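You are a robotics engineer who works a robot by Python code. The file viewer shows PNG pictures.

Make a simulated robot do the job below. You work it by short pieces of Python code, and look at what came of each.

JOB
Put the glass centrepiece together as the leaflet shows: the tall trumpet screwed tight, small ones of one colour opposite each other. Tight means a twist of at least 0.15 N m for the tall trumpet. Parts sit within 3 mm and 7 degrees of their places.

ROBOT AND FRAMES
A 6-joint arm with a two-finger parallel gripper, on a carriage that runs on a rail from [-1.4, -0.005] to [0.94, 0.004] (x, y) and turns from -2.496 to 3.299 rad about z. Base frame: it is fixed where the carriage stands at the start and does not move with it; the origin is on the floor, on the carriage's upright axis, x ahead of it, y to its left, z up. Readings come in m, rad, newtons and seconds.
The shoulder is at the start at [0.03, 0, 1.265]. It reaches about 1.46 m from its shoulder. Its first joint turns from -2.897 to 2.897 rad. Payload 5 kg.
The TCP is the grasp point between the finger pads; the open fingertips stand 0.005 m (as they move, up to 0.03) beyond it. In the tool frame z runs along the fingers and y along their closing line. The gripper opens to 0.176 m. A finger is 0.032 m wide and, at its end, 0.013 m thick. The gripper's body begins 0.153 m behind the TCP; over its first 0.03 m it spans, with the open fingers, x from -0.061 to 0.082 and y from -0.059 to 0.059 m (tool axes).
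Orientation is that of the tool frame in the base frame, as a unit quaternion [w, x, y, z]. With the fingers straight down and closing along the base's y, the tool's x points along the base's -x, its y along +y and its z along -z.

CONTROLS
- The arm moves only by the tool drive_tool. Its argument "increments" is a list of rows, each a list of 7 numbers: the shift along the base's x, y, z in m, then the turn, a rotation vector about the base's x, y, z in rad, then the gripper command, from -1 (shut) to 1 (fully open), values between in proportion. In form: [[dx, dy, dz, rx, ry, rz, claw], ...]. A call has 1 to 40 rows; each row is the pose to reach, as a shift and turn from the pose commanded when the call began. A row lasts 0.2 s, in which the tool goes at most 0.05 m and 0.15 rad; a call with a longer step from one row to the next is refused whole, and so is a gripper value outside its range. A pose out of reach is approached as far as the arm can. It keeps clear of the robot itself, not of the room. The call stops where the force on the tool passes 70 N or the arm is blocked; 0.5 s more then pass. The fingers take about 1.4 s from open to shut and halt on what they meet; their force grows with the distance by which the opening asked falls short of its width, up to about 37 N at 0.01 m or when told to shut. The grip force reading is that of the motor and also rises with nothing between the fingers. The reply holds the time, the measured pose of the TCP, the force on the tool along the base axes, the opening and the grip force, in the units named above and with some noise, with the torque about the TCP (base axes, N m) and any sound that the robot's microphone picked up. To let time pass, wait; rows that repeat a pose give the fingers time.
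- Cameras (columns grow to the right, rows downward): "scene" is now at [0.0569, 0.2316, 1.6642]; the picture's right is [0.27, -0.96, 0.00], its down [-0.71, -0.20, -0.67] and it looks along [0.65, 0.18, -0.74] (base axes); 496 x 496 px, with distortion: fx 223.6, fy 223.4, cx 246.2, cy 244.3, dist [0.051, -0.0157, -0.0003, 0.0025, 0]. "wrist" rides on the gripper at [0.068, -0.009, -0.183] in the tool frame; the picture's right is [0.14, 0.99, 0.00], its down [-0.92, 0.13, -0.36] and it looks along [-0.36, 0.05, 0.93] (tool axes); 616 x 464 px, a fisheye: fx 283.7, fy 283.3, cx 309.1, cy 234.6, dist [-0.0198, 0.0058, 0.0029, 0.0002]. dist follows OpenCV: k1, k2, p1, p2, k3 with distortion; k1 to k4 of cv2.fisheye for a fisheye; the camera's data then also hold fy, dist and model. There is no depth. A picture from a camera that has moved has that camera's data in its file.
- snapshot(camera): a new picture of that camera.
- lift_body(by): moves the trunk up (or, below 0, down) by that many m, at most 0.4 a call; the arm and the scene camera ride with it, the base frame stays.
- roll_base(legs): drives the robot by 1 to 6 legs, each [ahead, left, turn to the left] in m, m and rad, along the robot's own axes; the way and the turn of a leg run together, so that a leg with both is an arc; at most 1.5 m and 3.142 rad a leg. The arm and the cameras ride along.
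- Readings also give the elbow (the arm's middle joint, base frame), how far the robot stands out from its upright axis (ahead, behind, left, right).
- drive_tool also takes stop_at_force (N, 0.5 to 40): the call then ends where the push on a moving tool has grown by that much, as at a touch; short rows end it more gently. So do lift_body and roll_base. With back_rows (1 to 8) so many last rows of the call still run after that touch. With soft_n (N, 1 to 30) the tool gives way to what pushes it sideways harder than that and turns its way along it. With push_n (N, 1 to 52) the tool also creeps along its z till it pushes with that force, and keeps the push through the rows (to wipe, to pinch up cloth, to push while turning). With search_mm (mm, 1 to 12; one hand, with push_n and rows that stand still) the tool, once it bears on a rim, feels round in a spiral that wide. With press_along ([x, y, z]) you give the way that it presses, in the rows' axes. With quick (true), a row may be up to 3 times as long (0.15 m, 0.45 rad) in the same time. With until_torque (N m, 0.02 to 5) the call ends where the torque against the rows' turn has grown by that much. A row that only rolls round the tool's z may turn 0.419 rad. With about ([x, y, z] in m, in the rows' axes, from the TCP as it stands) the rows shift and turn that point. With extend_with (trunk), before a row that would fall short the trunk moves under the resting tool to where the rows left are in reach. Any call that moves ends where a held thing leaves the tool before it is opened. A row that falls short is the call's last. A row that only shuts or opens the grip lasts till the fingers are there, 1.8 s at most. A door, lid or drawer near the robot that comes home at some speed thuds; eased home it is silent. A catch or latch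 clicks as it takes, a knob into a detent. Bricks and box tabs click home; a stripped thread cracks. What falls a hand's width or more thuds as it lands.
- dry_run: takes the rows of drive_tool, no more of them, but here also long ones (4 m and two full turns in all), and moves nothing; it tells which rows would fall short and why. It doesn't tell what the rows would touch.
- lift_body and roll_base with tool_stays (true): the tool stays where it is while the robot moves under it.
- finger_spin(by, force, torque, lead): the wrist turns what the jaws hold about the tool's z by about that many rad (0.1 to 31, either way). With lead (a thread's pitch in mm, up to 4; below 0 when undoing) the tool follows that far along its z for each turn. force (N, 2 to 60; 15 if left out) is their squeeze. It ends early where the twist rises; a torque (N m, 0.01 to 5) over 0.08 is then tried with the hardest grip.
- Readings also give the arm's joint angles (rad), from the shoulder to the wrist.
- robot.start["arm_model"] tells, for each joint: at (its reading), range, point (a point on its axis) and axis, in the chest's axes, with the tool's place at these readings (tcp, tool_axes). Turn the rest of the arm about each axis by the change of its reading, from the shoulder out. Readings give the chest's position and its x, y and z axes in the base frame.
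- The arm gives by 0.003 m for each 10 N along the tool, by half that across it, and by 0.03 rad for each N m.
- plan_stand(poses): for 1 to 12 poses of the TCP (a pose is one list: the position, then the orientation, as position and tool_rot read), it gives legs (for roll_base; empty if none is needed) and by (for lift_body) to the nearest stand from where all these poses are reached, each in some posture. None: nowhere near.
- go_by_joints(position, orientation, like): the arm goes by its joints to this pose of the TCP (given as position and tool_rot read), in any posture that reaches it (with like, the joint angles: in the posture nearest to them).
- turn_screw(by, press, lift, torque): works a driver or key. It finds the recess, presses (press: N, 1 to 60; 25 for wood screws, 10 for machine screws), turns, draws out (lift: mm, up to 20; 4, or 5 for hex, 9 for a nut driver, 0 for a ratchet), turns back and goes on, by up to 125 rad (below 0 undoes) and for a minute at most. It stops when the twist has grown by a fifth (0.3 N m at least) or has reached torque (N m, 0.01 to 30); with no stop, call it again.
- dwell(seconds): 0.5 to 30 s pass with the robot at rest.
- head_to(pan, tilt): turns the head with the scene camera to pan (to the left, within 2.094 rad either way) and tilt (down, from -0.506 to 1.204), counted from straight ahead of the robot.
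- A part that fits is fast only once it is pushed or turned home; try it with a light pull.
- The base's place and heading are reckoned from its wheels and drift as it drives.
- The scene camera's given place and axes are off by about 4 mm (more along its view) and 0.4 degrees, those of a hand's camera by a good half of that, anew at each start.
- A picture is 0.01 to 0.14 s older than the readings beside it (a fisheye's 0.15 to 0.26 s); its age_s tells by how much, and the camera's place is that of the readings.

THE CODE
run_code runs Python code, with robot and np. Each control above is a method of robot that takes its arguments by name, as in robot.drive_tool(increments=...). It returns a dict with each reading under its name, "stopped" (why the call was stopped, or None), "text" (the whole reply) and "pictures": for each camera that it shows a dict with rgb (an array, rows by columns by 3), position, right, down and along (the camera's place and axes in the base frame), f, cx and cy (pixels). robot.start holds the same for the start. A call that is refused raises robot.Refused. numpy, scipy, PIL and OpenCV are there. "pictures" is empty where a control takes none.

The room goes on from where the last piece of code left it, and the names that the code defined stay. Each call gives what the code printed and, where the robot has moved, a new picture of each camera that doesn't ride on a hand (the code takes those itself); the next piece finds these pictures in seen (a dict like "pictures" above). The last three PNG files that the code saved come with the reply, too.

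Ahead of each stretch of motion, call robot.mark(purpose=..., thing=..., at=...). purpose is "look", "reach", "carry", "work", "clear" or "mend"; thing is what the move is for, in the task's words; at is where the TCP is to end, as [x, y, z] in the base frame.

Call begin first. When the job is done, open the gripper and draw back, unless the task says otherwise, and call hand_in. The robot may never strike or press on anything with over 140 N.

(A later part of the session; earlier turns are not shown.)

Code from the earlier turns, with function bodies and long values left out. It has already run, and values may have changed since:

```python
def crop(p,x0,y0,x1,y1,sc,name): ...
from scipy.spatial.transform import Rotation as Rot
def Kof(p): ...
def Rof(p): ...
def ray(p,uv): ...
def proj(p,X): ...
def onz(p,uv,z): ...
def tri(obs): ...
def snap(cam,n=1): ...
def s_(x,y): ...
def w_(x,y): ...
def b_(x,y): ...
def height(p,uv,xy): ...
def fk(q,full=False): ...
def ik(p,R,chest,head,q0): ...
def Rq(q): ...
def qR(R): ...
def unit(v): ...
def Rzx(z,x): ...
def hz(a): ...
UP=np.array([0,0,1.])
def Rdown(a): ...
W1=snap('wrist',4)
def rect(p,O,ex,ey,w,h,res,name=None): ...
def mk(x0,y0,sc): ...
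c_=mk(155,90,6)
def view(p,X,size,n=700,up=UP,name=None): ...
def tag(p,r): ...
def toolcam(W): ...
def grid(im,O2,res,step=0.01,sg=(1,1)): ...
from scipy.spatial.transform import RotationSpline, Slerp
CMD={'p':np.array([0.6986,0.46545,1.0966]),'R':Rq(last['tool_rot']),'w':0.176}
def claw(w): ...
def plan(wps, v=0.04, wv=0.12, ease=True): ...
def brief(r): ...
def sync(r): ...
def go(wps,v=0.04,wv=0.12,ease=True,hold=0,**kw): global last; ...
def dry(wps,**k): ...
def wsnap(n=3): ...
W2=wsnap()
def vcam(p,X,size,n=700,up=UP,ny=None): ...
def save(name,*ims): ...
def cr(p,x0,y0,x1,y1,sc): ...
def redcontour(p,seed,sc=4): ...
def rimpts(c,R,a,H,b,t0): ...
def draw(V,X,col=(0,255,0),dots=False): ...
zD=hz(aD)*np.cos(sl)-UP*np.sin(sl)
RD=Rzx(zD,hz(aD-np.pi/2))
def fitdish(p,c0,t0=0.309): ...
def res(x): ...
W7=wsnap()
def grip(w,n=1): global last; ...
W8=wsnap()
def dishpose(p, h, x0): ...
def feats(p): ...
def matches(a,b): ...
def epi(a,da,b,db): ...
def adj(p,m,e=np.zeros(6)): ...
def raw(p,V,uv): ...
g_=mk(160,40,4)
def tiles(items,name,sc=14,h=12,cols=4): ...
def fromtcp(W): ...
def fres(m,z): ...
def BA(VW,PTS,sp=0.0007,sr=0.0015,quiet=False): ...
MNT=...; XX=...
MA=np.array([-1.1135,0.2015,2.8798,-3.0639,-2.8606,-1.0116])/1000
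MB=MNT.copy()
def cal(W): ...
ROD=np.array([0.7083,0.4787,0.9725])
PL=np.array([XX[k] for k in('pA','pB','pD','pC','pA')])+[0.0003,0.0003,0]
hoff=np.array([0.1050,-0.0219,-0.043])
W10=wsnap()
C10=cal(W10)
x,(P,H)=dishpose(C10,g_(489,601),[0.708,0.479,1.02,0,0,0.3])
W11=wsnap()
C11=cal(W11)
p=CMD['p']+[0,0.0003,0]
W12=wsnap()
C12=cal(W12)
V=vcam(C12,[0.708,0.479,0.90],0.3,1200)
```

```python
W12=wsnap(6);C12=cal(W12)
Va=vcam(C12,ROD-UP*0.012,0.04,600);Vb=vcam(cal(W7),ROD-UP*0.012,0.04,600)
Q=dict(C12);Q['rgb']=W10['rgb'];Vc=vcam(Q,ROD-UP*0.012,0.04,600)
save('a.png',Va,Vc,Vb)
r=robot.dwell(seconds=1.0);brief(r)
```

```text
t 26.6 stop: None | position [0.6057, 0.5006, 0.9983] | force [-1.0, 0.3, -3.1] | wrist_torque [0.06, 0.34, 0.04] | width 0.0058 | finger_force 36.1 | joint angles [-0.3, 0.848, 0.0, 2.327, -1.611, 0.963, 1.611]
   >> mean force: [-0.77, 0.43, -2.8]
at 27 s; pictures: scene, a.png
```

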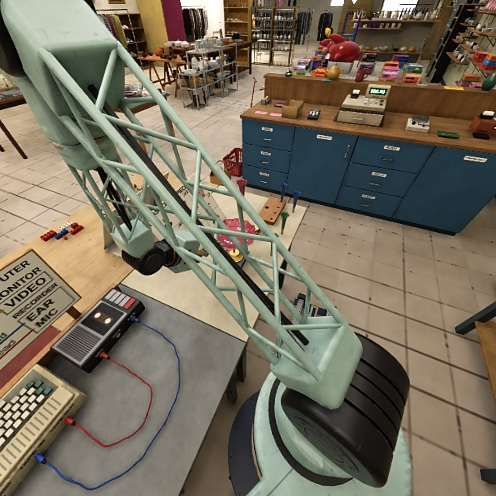

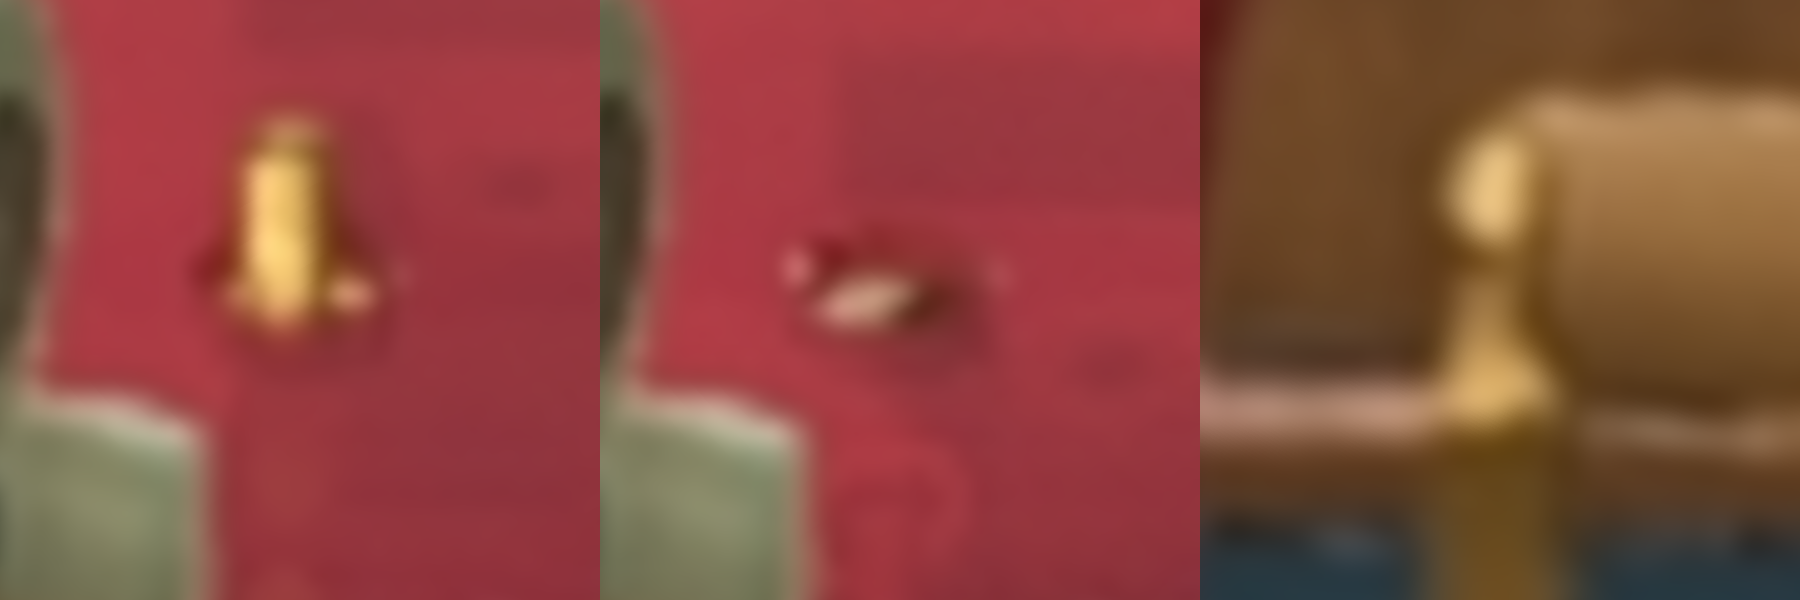

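```python
p=CMD['p']+[-0.0018,0.0002,0]
r=go([(p-UP*0.001,None,None),(p-UP*0.092,None,None)],v=0.003,ease=False,stop_at_force=4,soft_n=1.5);W12=wsnap();C12=cal(W12)
V=vcam(C12,[0.708,0.479,0.90],0.3,1200);draw(V,PL);draw(V,[ROD,[ROD[0],ROD[1],0.8725]],dots=True);save('a.png',V)
```

```text
t 33.6 stop: stopped in row 32: the force on the tool changed by as much as was asked; the commanded pose now lies on the row's line, as far along as the tool got | position [0.6035, 0.5012, 0.913] | force [0.3, -0.4, -2.5] | wrist_torque [0.04, 0.27, -0.04] | width 0.0058 | finger_force 35.7 | joint angles [-0.302, 1.005, 0.0, 2.288, -1.689, 0.97, 1.754]
   >> joints allow a turn about the tool's z of: [1.222, -4.712]
   >> stopped in row 32: the force on the tool changed by as much as was asked; the commanded pose now lies on the row's line, as far along as the tool got
   rows 32 err mm [ 0.4 -0.1  6.1] rot [-0.002 -0.002  0.001]
at 34 s; pictures: scene, a.png
```

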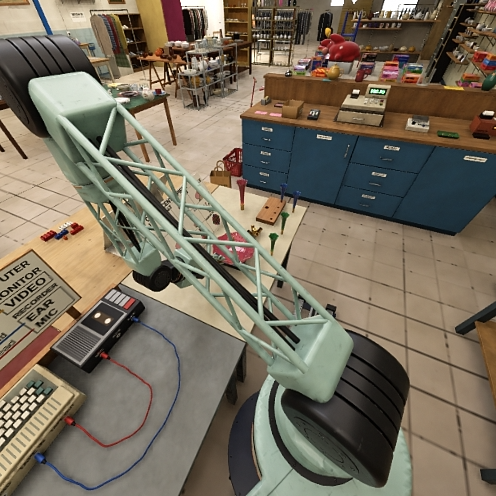

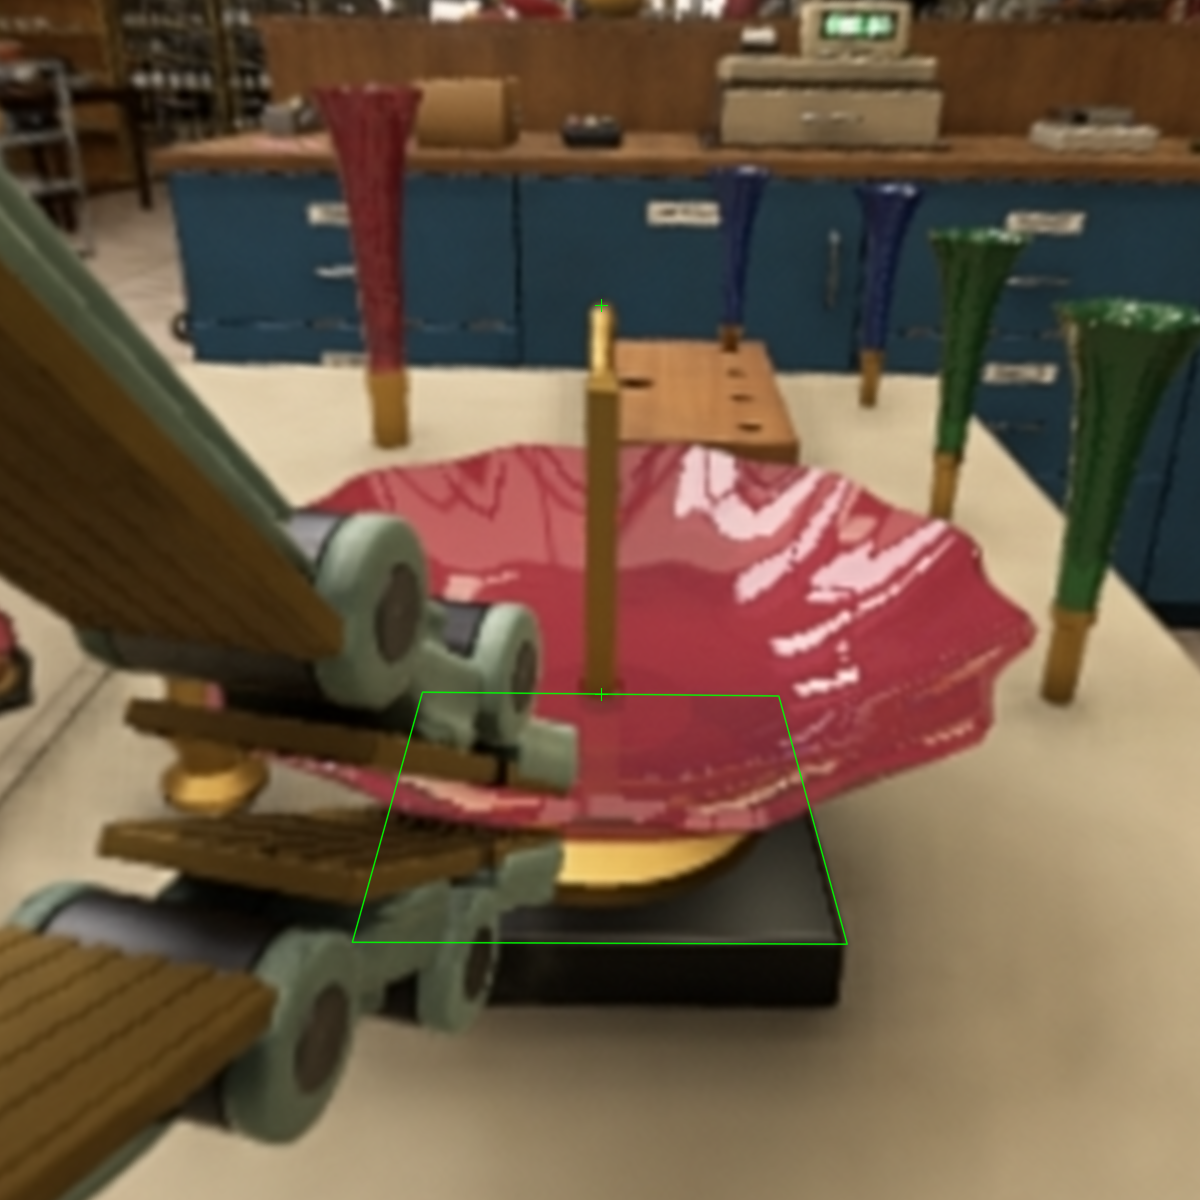

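```python
SP=np.array([0.7393,0.5983,0.8697]);aS=np.arctan2(*(SP-ROD)[1::-1]);RS=Rdown(aS)
p=CMD['p'].copy()
robot.mark(purpose='clear',thing='dish',at=list(map(float,p-0.045*zD)))
r=go([(p-UP*0.001,None,0.018)],ease=False,hold=3)
r=go([(p-0.045*zD,None,None)],v=0.02);W13=wsnap();C13=cal(W13)
V=vcam(C13,[0.708,0.479,0.90],0.3,1000);draw(V,PL);draw(V,rimpts(ROD,0.1001,0.0032,0.903,0,0.3));save('a.png',V)
dry([([0.62,0.56,0.985],Slerp([0,1],Rot.from_matrix([RD,RS]))(0.45).as_matrix(),0.035),(np.r_[(SP+0.002*hz(aS))[:2],0.945],RS,0.05)])
```

```text
t 34.5 stop: None | position [0.6043, 0.5014, 0.9114] | force [-0.4, -0.1, -0.1] | wrist_torque [-0.01, -0.01, -0.03] | width 0.018 | finger_force 0.0 | joint angles [-0.304, 1.009, 0.0, 2.285, -1.688, 0.974, 1.756]
   >> mean force: [0.2, 0.08, 0.15]
   >> joints allow a turn about the tool's z of: [1.222, -4.712]
   rows 4 err mm [ 0.8  0.2 -0.6] rot [ 0.002 -0.001 -0.   ]
t 35.9 stop: None | position [0.565, 0.5078, 0.9373] | force [0.9, -0.7, 0.0] | wrist_torque [0.0, -0.02, 0.0] | width 0.018 | finger_force 0.1 | joint angles [-0.374, 0.96, 0.0, 2.3, -1.597, 0.962, 1.714]
   >> joints allow a turn about the tool's z of: [1.222, -4.712]
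   rows 5 err mm [-2.5 -1.2 -1.5] rot [ 0.002 -0.001 -0.   ]
11 every row is in reach
at 36 s; pictures: scene, a.png
```

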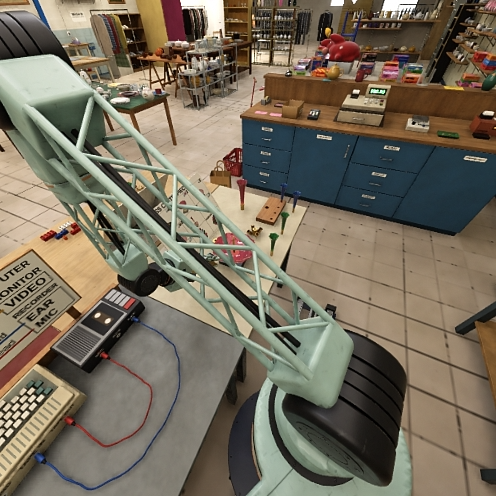

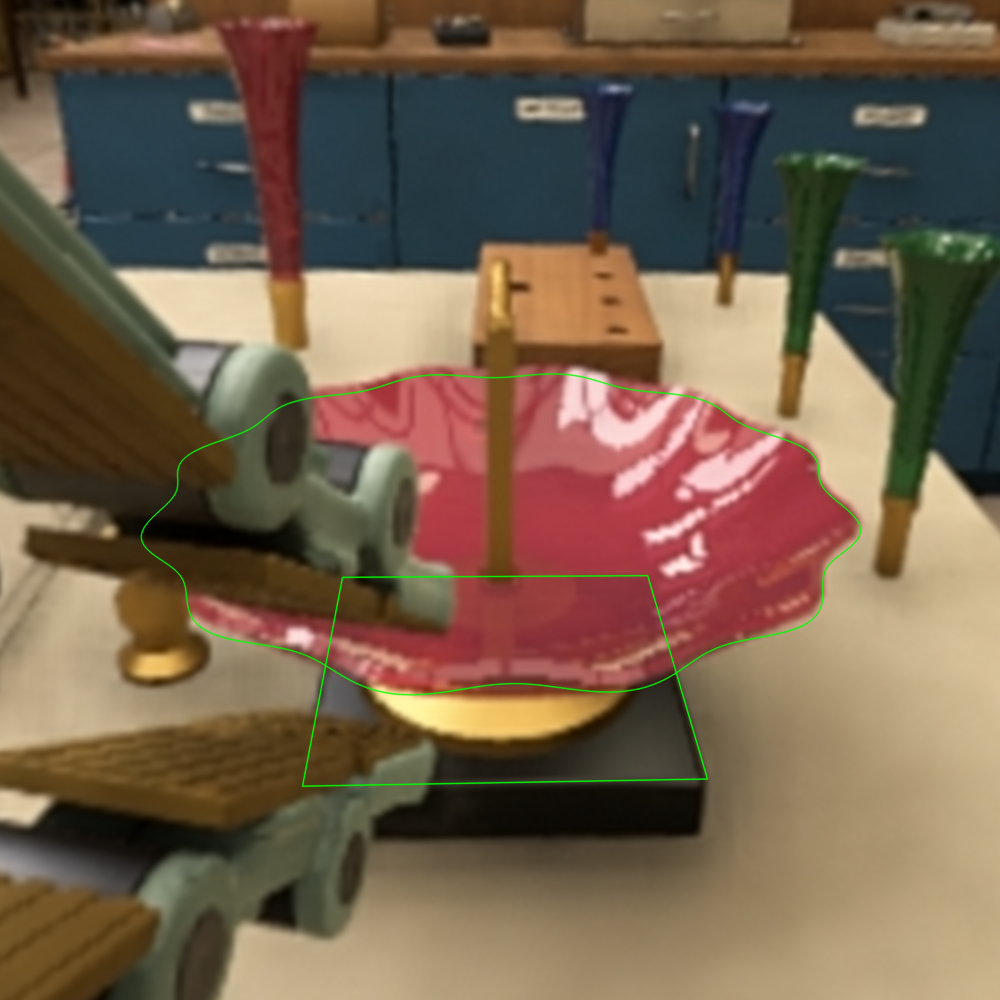

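```python
robot.mark(purpose='reach',thing='brass spacer',at=[float(SP[0]),float(SP[1]),0.877])
r=go([([0.61,0.555,0.99],Slerp([0,1],Rot.from_matrix([RD,RS]))(0.42).as_matrix(),0.035),(np.r_[(SP+0.002*hz(aS))[:2],0.95],RS,0.05)],v=0.035,wv=0.1,hold=2);W14=wsnap();C14=cal(W14)
def circ(c,r,ax=UP,n=60):
    ax=unit(ax);u=unit(np.cross(ax,[0.3,0.9,0.1]));v=np.cross(ax,u);t=np.linspace(0,2*np.pi,n);return np.array(c)+r*(np.outer(np.cos(t),u)+np.outer(np.sin(t),v))
def top(p,c,size,n=700,step=0.01):
    im=rect(p,[c[0]-size/2,c[1]+size/2,c[2]],[1,0,0],[0,-1,0],size+1e-9,size+1e-9,size/n)
    return grid(im,(c[0]-size/2,c[1]+size/2),size/n,step,(1,-1)) if step else im
crop(W14,0,0,616,464,2,'a.png')
save('b.png',top(C14,SP,0.07),top(C14,ROD,0.07))
```

```text
t 38.9 stop: None | position [0.741, 0.5998, 0.9494] | force [-0.3, 0.4, 0.2] | wrist_torque [0.03, 0.03, -0.02] | width 0.0485 | finger_force 0.0 | joint angles [0.213, 0.827, 0.0, 1.805, 0.0, 0.504, -0.49]
   >> mean force: [0.32, 0.28, -0.27]
   >> joints allow a turn about the tool's z of: [3.491, -2.443]
   rows 14 err mm [ 1.2 -0.4 -0.6] rot [ 0.001 -0.002 -0.   ]
at 39 s; pictures: scene, a.png, b.png
```

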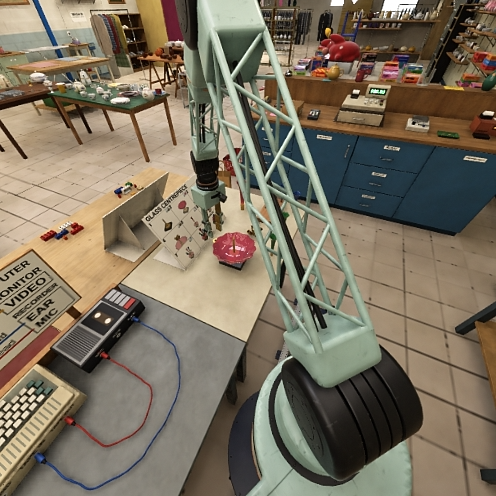

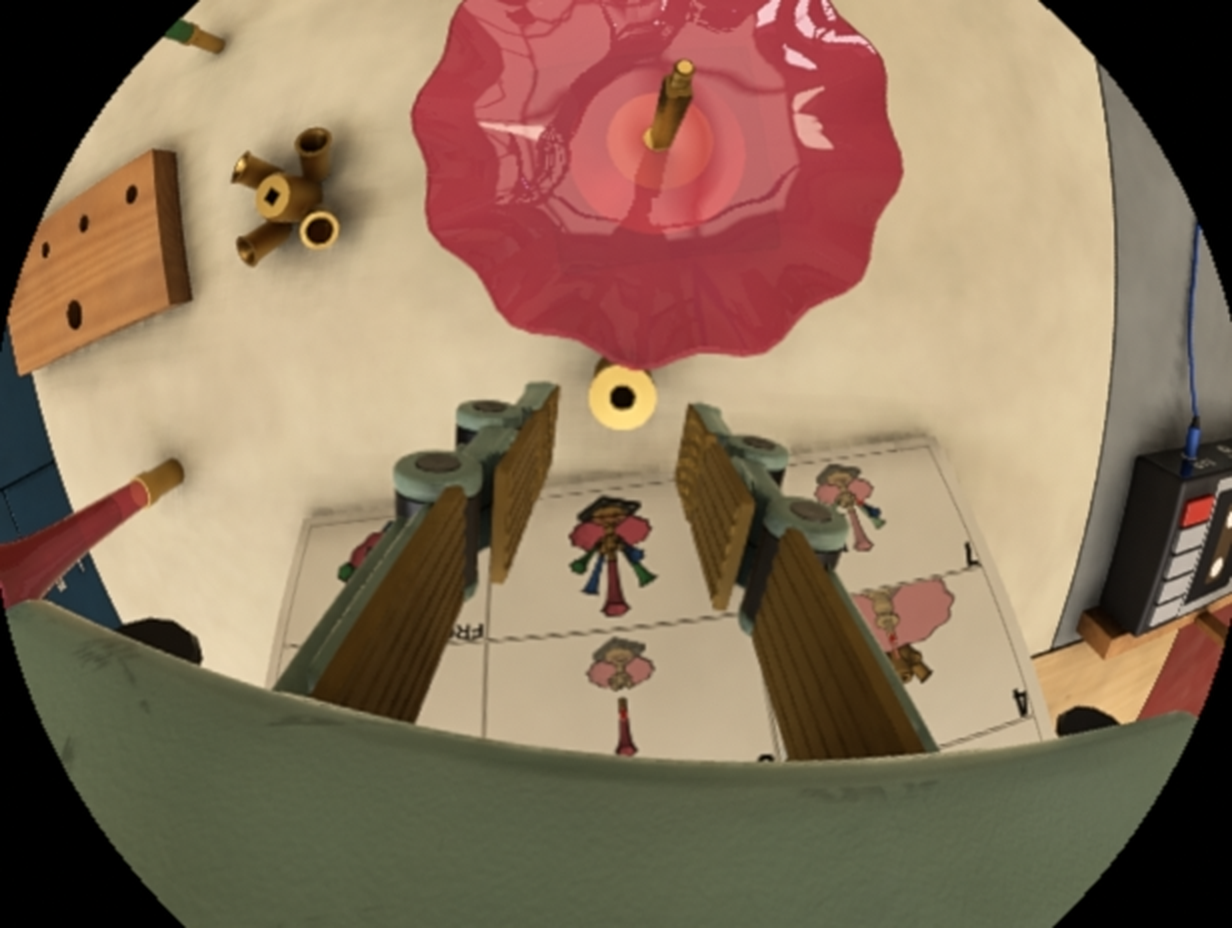

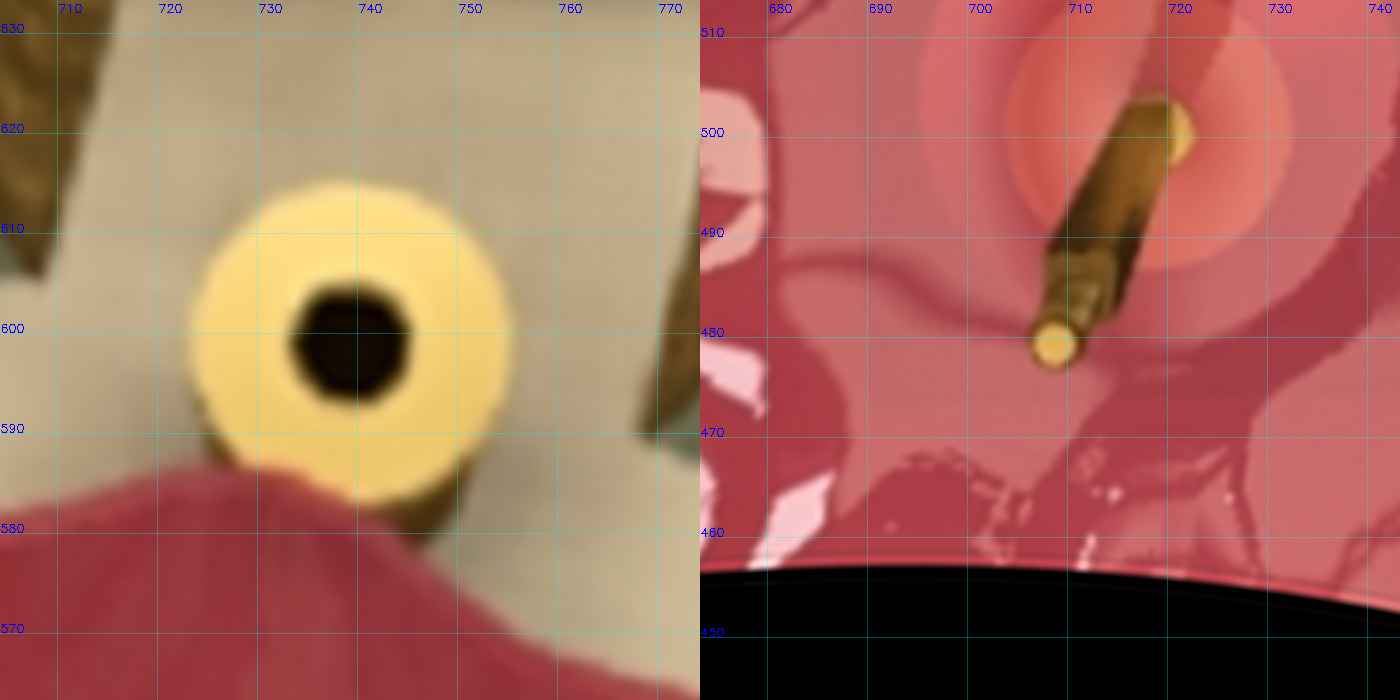

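```python
SP=np.array([0.7394,0.5990,0.8697]);ROD=np.array([0.7086,0.4791,0.9725])
g=np.r_[SP[:2]+[-0.0004,0.0008],0.876]
r=go([(g,None,None)],v=0.02,hold=1);W15=wsnap(2)
r=grip(0.024);W16=wsnap(2)
save('a.png',top(cal(W15),SP,0.07),top(cal(W16),SP,0.07))
```

```text
t 40.5 stop: None | position [0.7397, 0.6009, 0.8754] | force [0.0, -0.6, -0.7] | wrist_torque [-0.02, -0.01, 0.01] | width 0.0485 | finger_force 0.1 | joint angles [0.211, 0.923, 0.0, 1.803, 0.0, 0.412, -0.49]
   >> joints allow a turn about the tool's z of: [3.491, -2.443]
   rows 7 err mm [ 0.7  1.1 -0.6] rot [ 0.001 -0.002 -0.   ]
t 41.3 stop: None | position [0.7399, 0.601, 0.8752] | force [0.1, -0.3, 0.4] | wrist_torque [-0.02, 0.0, 0.02] | width 0.0303 | finger_force 19.4 | joint angles [0.211, 0.923, 0.0, 1.803, 0.0, 0.412, -0.49]
   >> mean force: [0.0, 0.04, 0.03]
   >> joints allow a turn about the tool's z of: [3.491, -2.443]
at 41 s; pictures: scene, a.png
```

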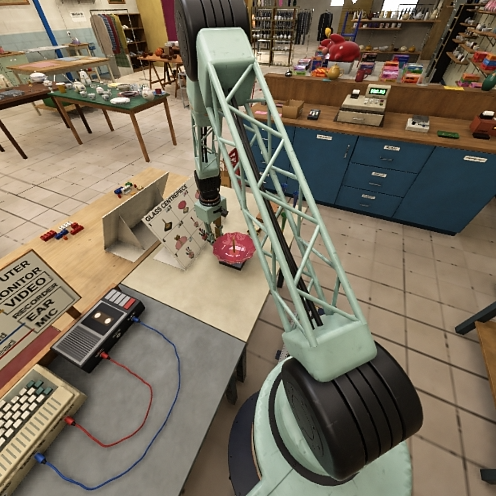

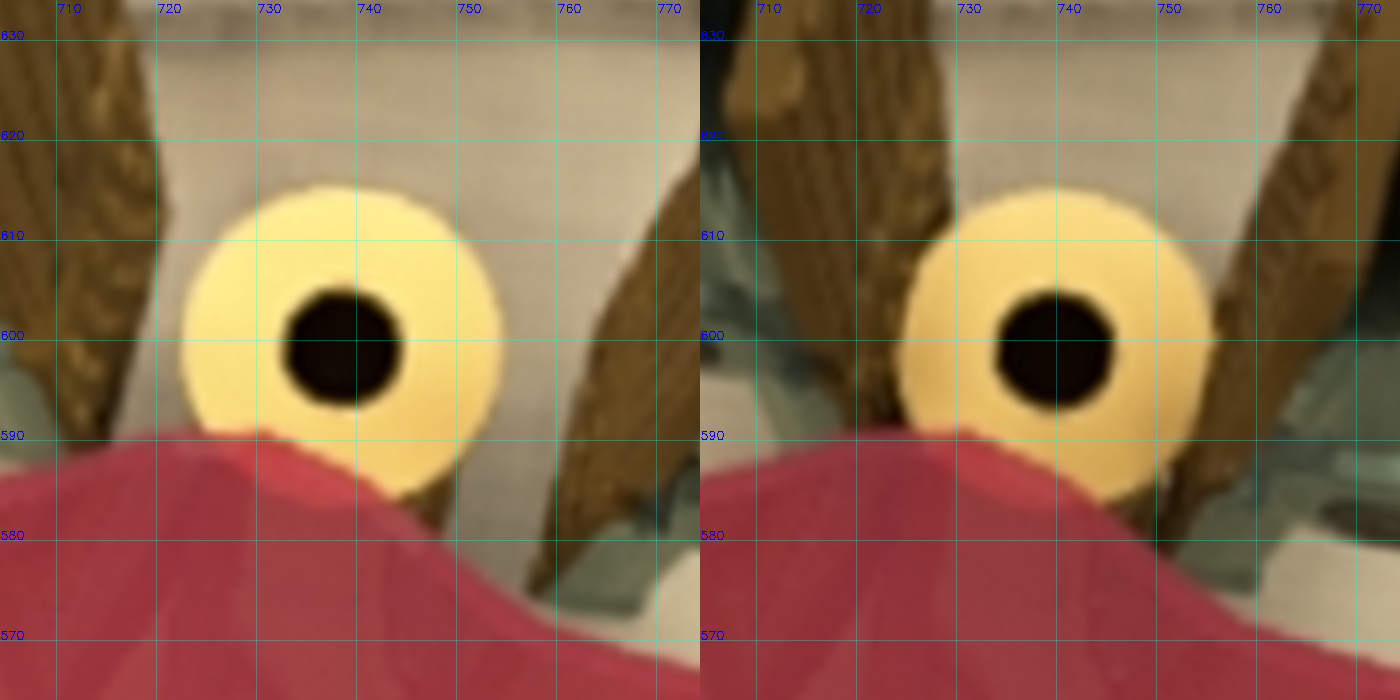

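```python
robot.mark(purpose='carry',thing='brass spacer',at=[float(ROD[0]),float(ROD[1]+0.002),0.929])
p=CMD['p'].copy()
r=go([(p+0.005*hz(aS)+UP*0.03,None,None),(p+0.005*hz(aS)+UP*0.105,None,None),([0.724,0.545,1.04],None,None),([ROD[0],ROD[1]+0.002,1.041],None,None)],v=0.03,hold=2);W17=wsnap();C17=cal(W17)
zt=W17['tp'][2]-0.0055
save('a.png',top(C17,[ROD[0],ROD[1],zt],0.07),top(C17,[ROD[0],ROD[1],zt-0.048],0.07))
save('b.png',top(C17,[ROD[0],ROD[1],0.873],0.08),top(C17,[ROD[0],ROD[1],0.904],0.24,step=0.02))
```

```text
t 44.1 stop: None | position [0.7088, 0.4815, 1.0397] | force [0.4, -0.2, -1.0] | wrist_torque [-0.08, 0.03, -0.02] | width 0.0303 | finger_force 19.3 | joint angles [0.297, 0.618, 0.0, 2.039, -0.003, 0.483, -0.572]
   >> mean force: [0.29, -0.82, -0.37]
   >> joints allow a turn about the tool's z of: [3.491, -2.443]
   rows 13 err mm [ 0.2  0.4 -1.3] rot [-0.    -0.003  0.003]
at 44 s; pictures: scene, a.png, b.png
```

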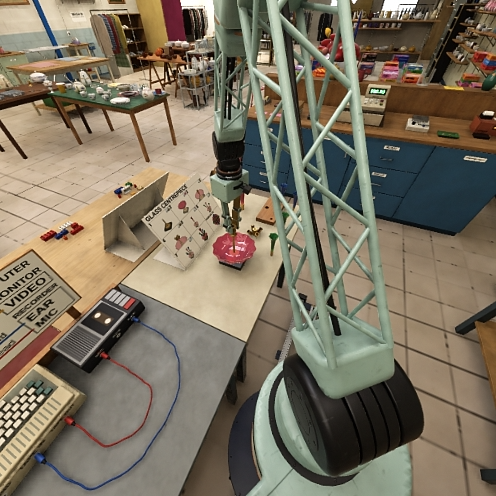

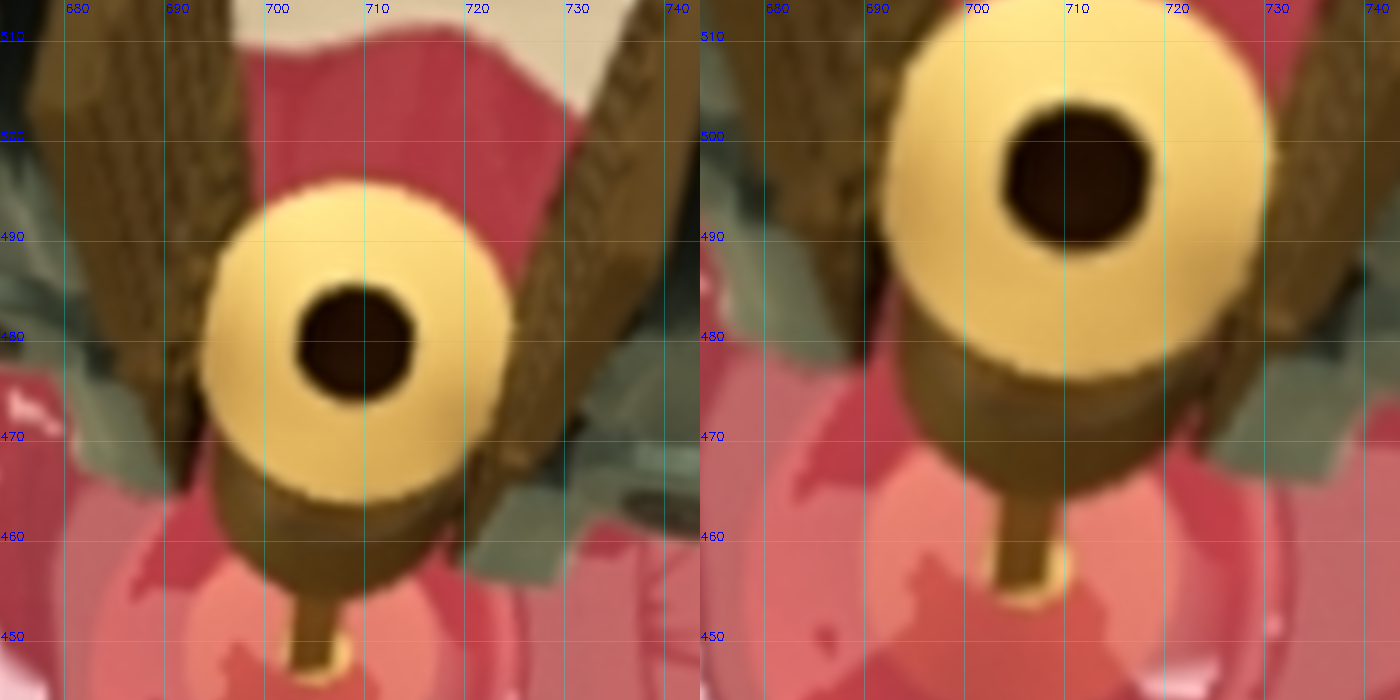

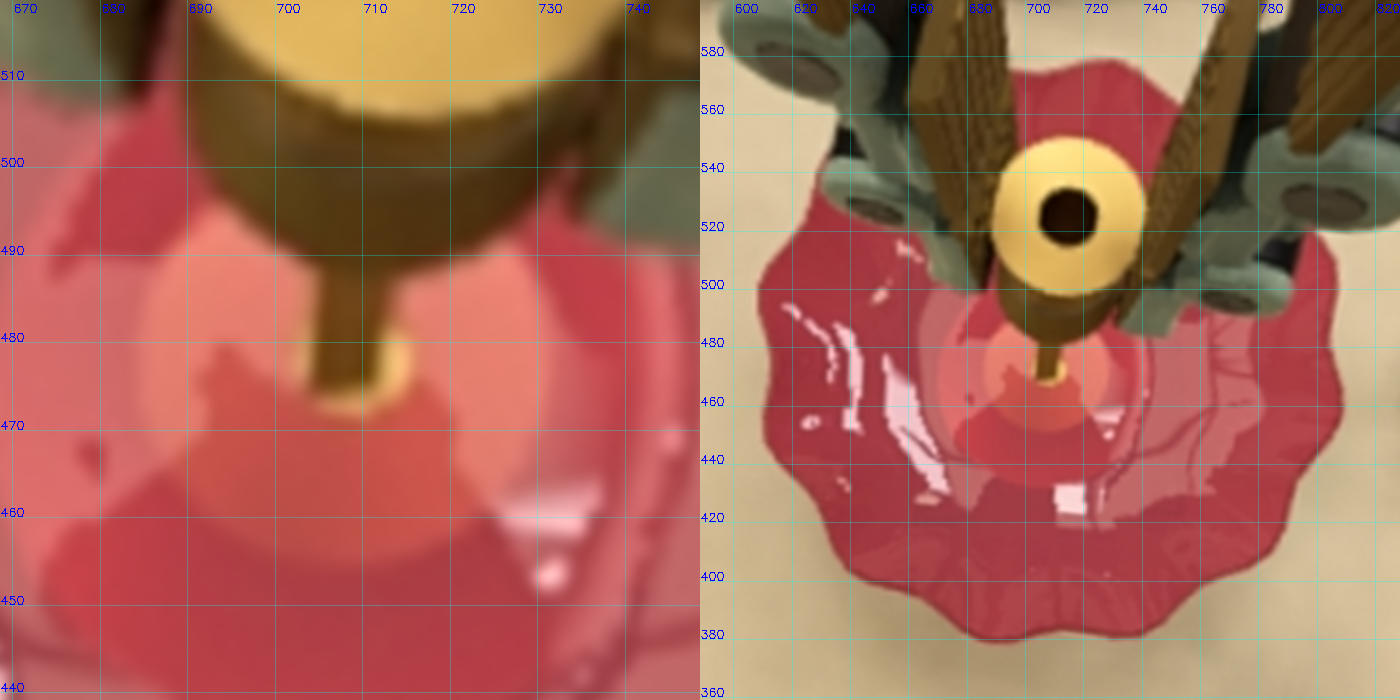

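```python
p=CMD['p']+[-0.0008,-0.001,0]
r=go([(p-UP*0.006,None,None),(p-UP*0.118,None,None)],v=0.005,ease=False,stop_at_force=4,soft_n=1.5);W18=wsnap();C18=cal(W18)
zt=W18['tp'][2]-0.0055
save('a.png',top(C18,[ROD[0],ROD[1],zt],0.07),top(C18,ROD,0.07));crop(W18,0,0,616,464,2,'b.png')
```

```text
t 49.3 stop: stopped in row 24: the force on the tool changed by as much as was asked; the commanded pose now lies on the row's line, as far along as the tool got | position [0.7073, 0.4801, 0.9309] | force [0.0, 0.7, -1.2] | wrist_torque [-0.02, -0.03, -0.01] | width 0.0289 | finger_force 15.8 | joint angles [0.297, 0.773, 0.0, 2.061, -0.003, 0.305, -0.572]
   >> joints allow a turn about the tool's z of: [3.491, -2.443]
   >> stopped in row 24: the force on the tool changed by as much as was asked; the commanded pose now lies on the row's line, as far along as the tool got
   rows 24 err mm [-0.5  0.   7.9] rot [ 0.001 -0.002  0.003]
at 49 s; pictures: scene, a.png, b.png
```

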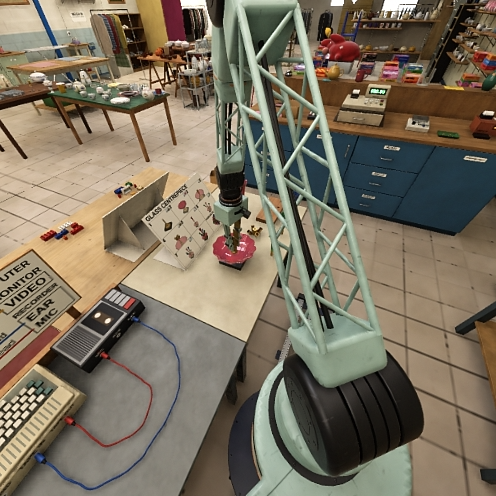

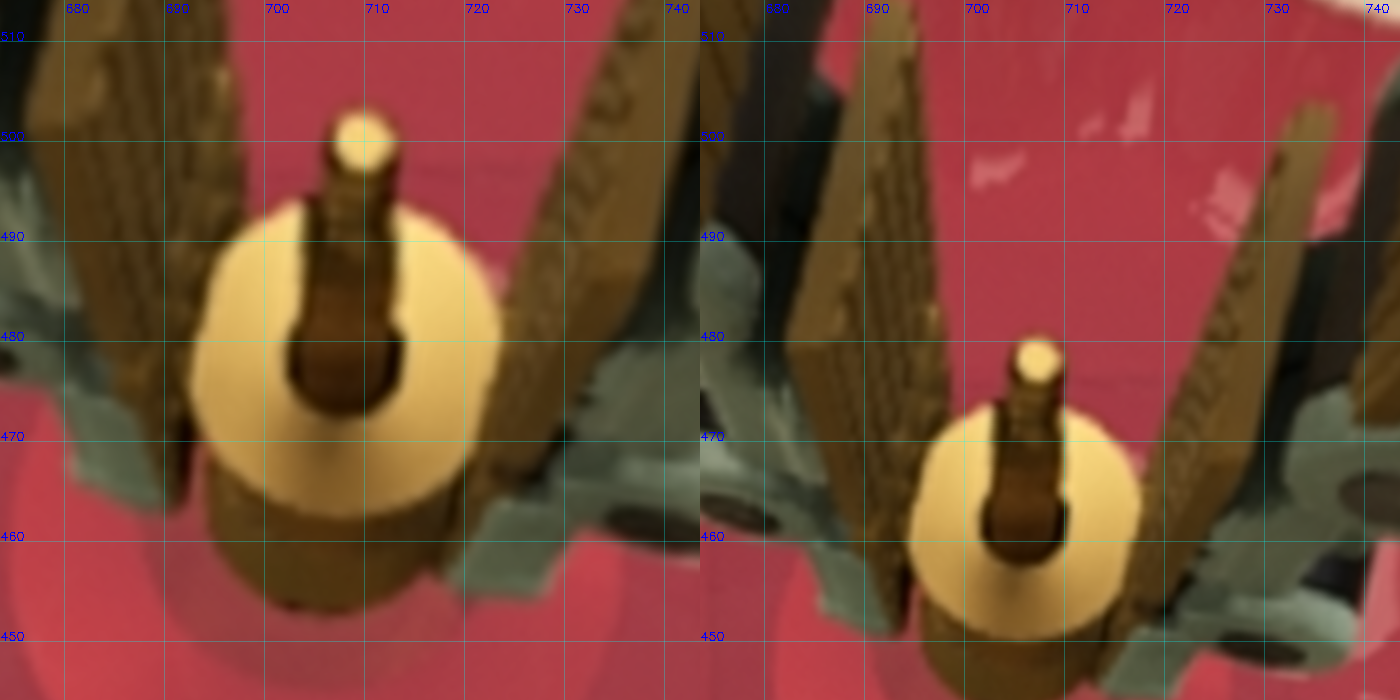

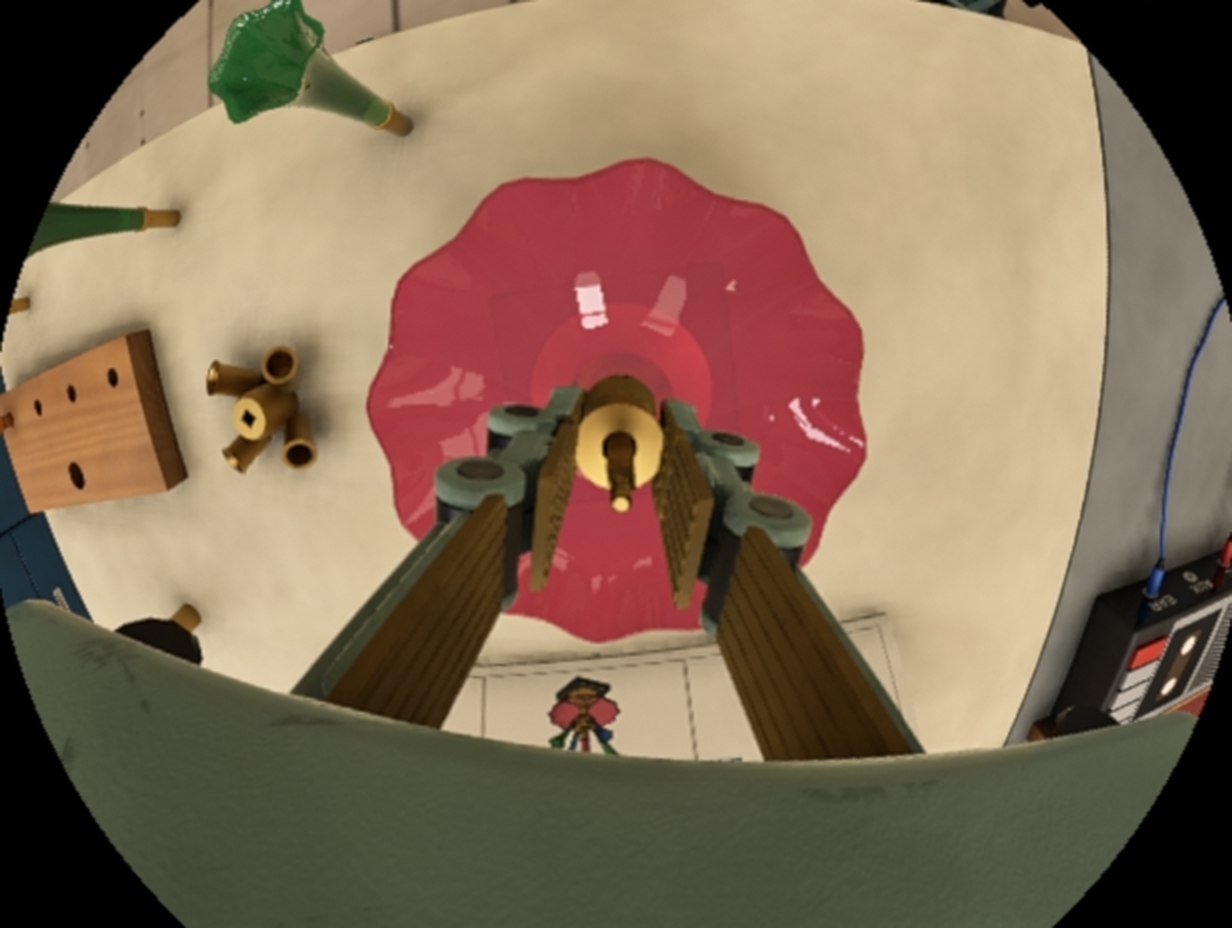

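```python
CRN=np.array([0.905,0.459,0.845])
Va=vcam(C14,CRN,0.11,700);Vb=vcam(C18,CRN,0.11,700);Vc=vcam(cal(W8),CRN,0.11,700);Vd=vcam(cal(W2),CRN,0.11,700)
save('a.png',Va,Vb);save('b.png',Vc,Vd)
```

```text
at 49 s; pictures: a.png, b.png
```

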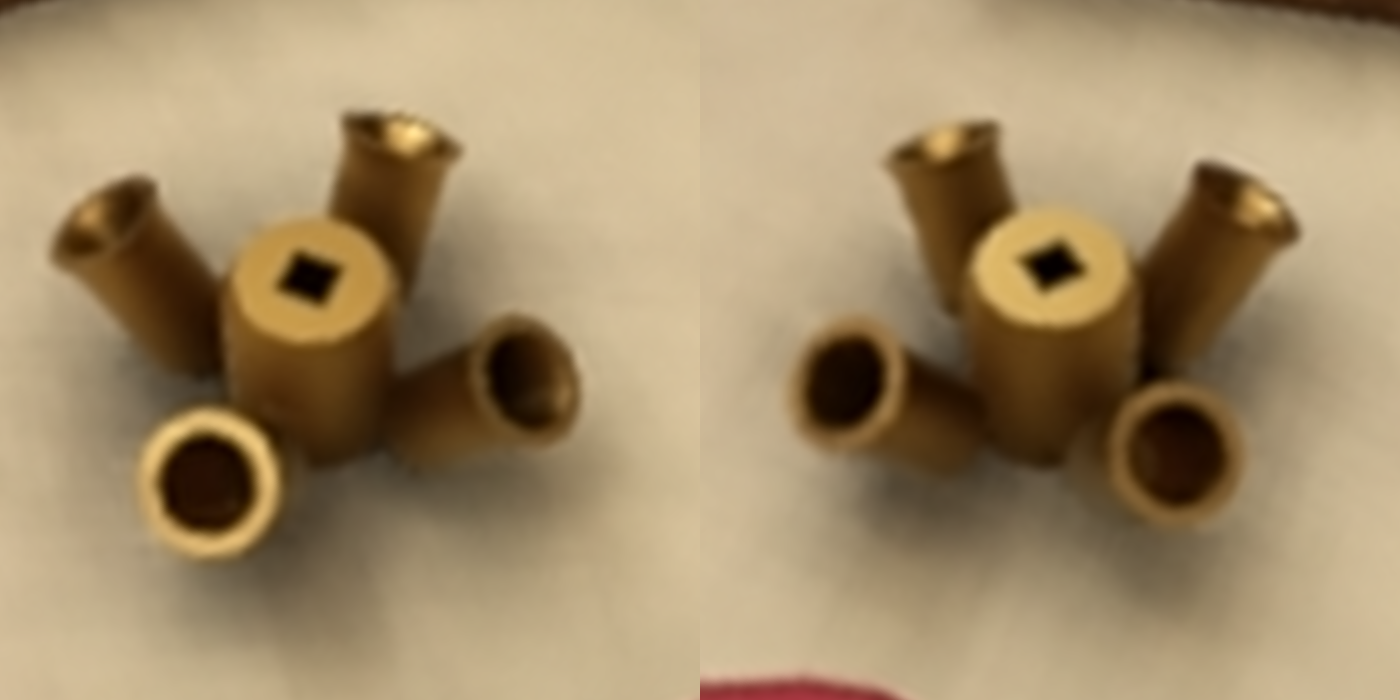

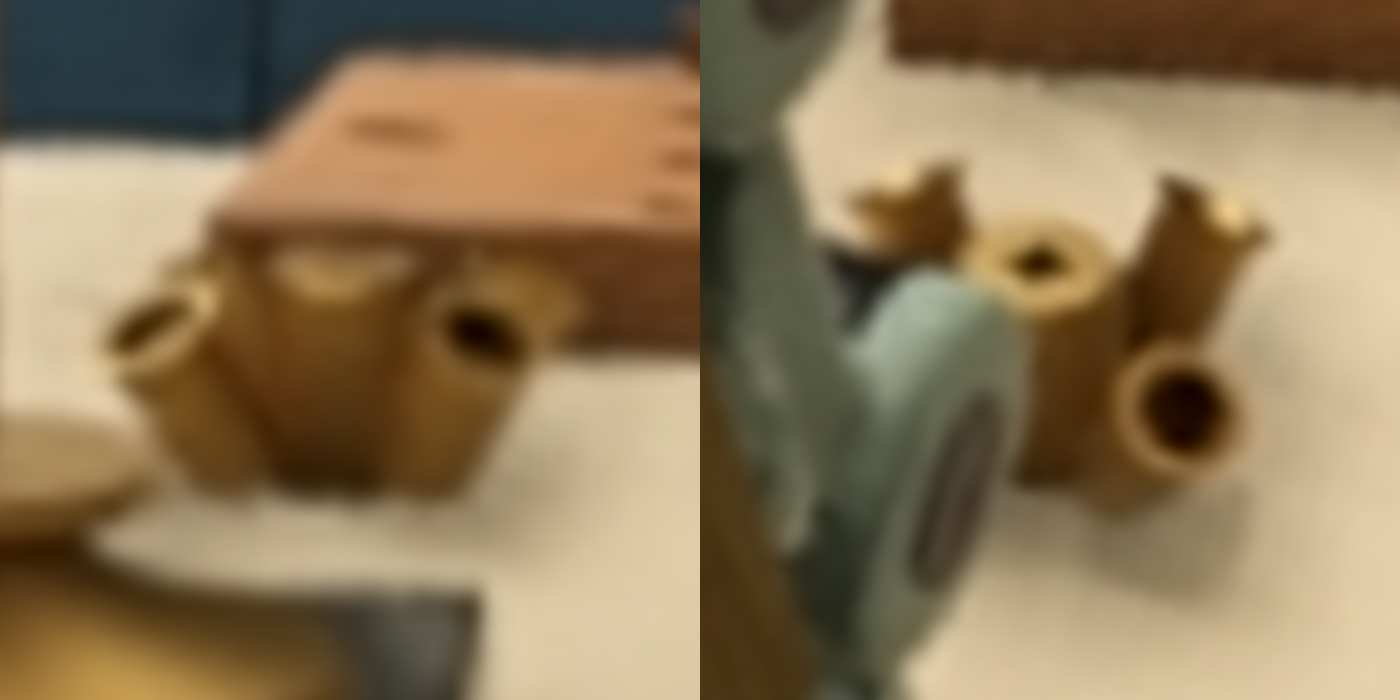

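```python
C1=cal(W1)
ct,e=tri([(Va,(311,277)),(Vb,(352,266)),(Vc,(342,266)),(Vd,(338,263))]);print(ct,e)
Ms=[]
for o in ([(Va,(209,482)),(Vb,(146,382)),(Vc,(160,327)),(C1,c_(332,844))],[(Va,(526,379)),(Vb,(477,455)),(Vc,(480,335)),(Vd,(481,408)),(C1,c_(256,681))],[(Va,(402,135)),(Vb,(549,201)),(Vd,(517,207))],[(Va,(105,220)),(Vb,(243,145)),(Vd,(207,184))]):
    X,e=tri(o);Ms.append(X);d=X-ct;print(X,np.hypot(*d[:2]),np.degrees(np.arctan2(d[1],d[0])),e)
def sock(ct,a,tilt,rm=0.036,dz=-0.007):
    return ct+rm*hz(a)+UP*dz,hz(a)*np.sin(tilt)+UP*np.cos(tilt)
Ms=np.array(Ms);rm=np.hypot(*(Ms-ct)[:,:2].T).mean();dz=(Ms-ct)[:,2].mean()
aC=np.angle(np.sum(np.exp(4j*np.arctan2(*(Ms-ct)[:,1::-1].T))))/4;print(rm,dz,np.degrees(aC),Ms.mean(0))
def drawcrown(V,ct,aC,tilt):
    draw(V,circ(ct,0.012));draw(V,[ct+0.0057*hz(aC+np.pi/4+k*np.pi/2) for k in range(5)])
    for k in range(4):
        m,ax=sock(ct,aC+k*np.pi/2,tilt,rm,dz);draw(V,circ(m,0.0095,ax));draw(V,circ(m-0.034*ax,0.0075,ax),(0,200,255));draw(V,[m,m-0.034*ax],(0,200,255))
Vs_=[vcam(c,CRN,0.11,700) for c in (C14,C18,cal(W8),C1)]
for V in Vs_: drawcrown(V,ct,aC,np.radians(30))
save('a.png',*Vs_[:2]);save('b.png',*Vs_[2:])
```

```text
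[0.9127 0.4613 0.8564] [array([ 5.2, -1.5]), array([-6.1, -2.4]), array([-0.7,  3.5]), array([ 1.9, -1.5])]
[0.8886 0.4872 0.8504] 0.03537468817629892 132.91536373816837 [array([ 9.4, -5.3]), array([-0.4, -3.3]), array([-5.5,  4.2]), array([0.3, 0.3])]
[0.886  0.4365 0.8507] 0.03644654282079193 -137.11956706893386 [array([ 7.9, -3.3]), array([-7. , -5.5]), array([0.9, 4.9]), array([3.9, 0.1]), array([0.3, 0.4])]
[0.9397 0.4343 0.8482] 0.03815617537820784 -44.97750109256505 [array([ 1.6, -4.8]), array([-7. , -0.2]), array([3.8, 3.6])]
[0.9423 0.4861 0.8475] 0.038591505405080107 39.930684156078755 [array([ 0.5, -0.5]), array([-2.5, -1.9]), array([2.1, 2. ])]
0.0371422279450947 -0.007164235434101496 42.688917448941574 [0.9142 0.461  0.8492]
at 49 s; pictures: a.png, b.png
```

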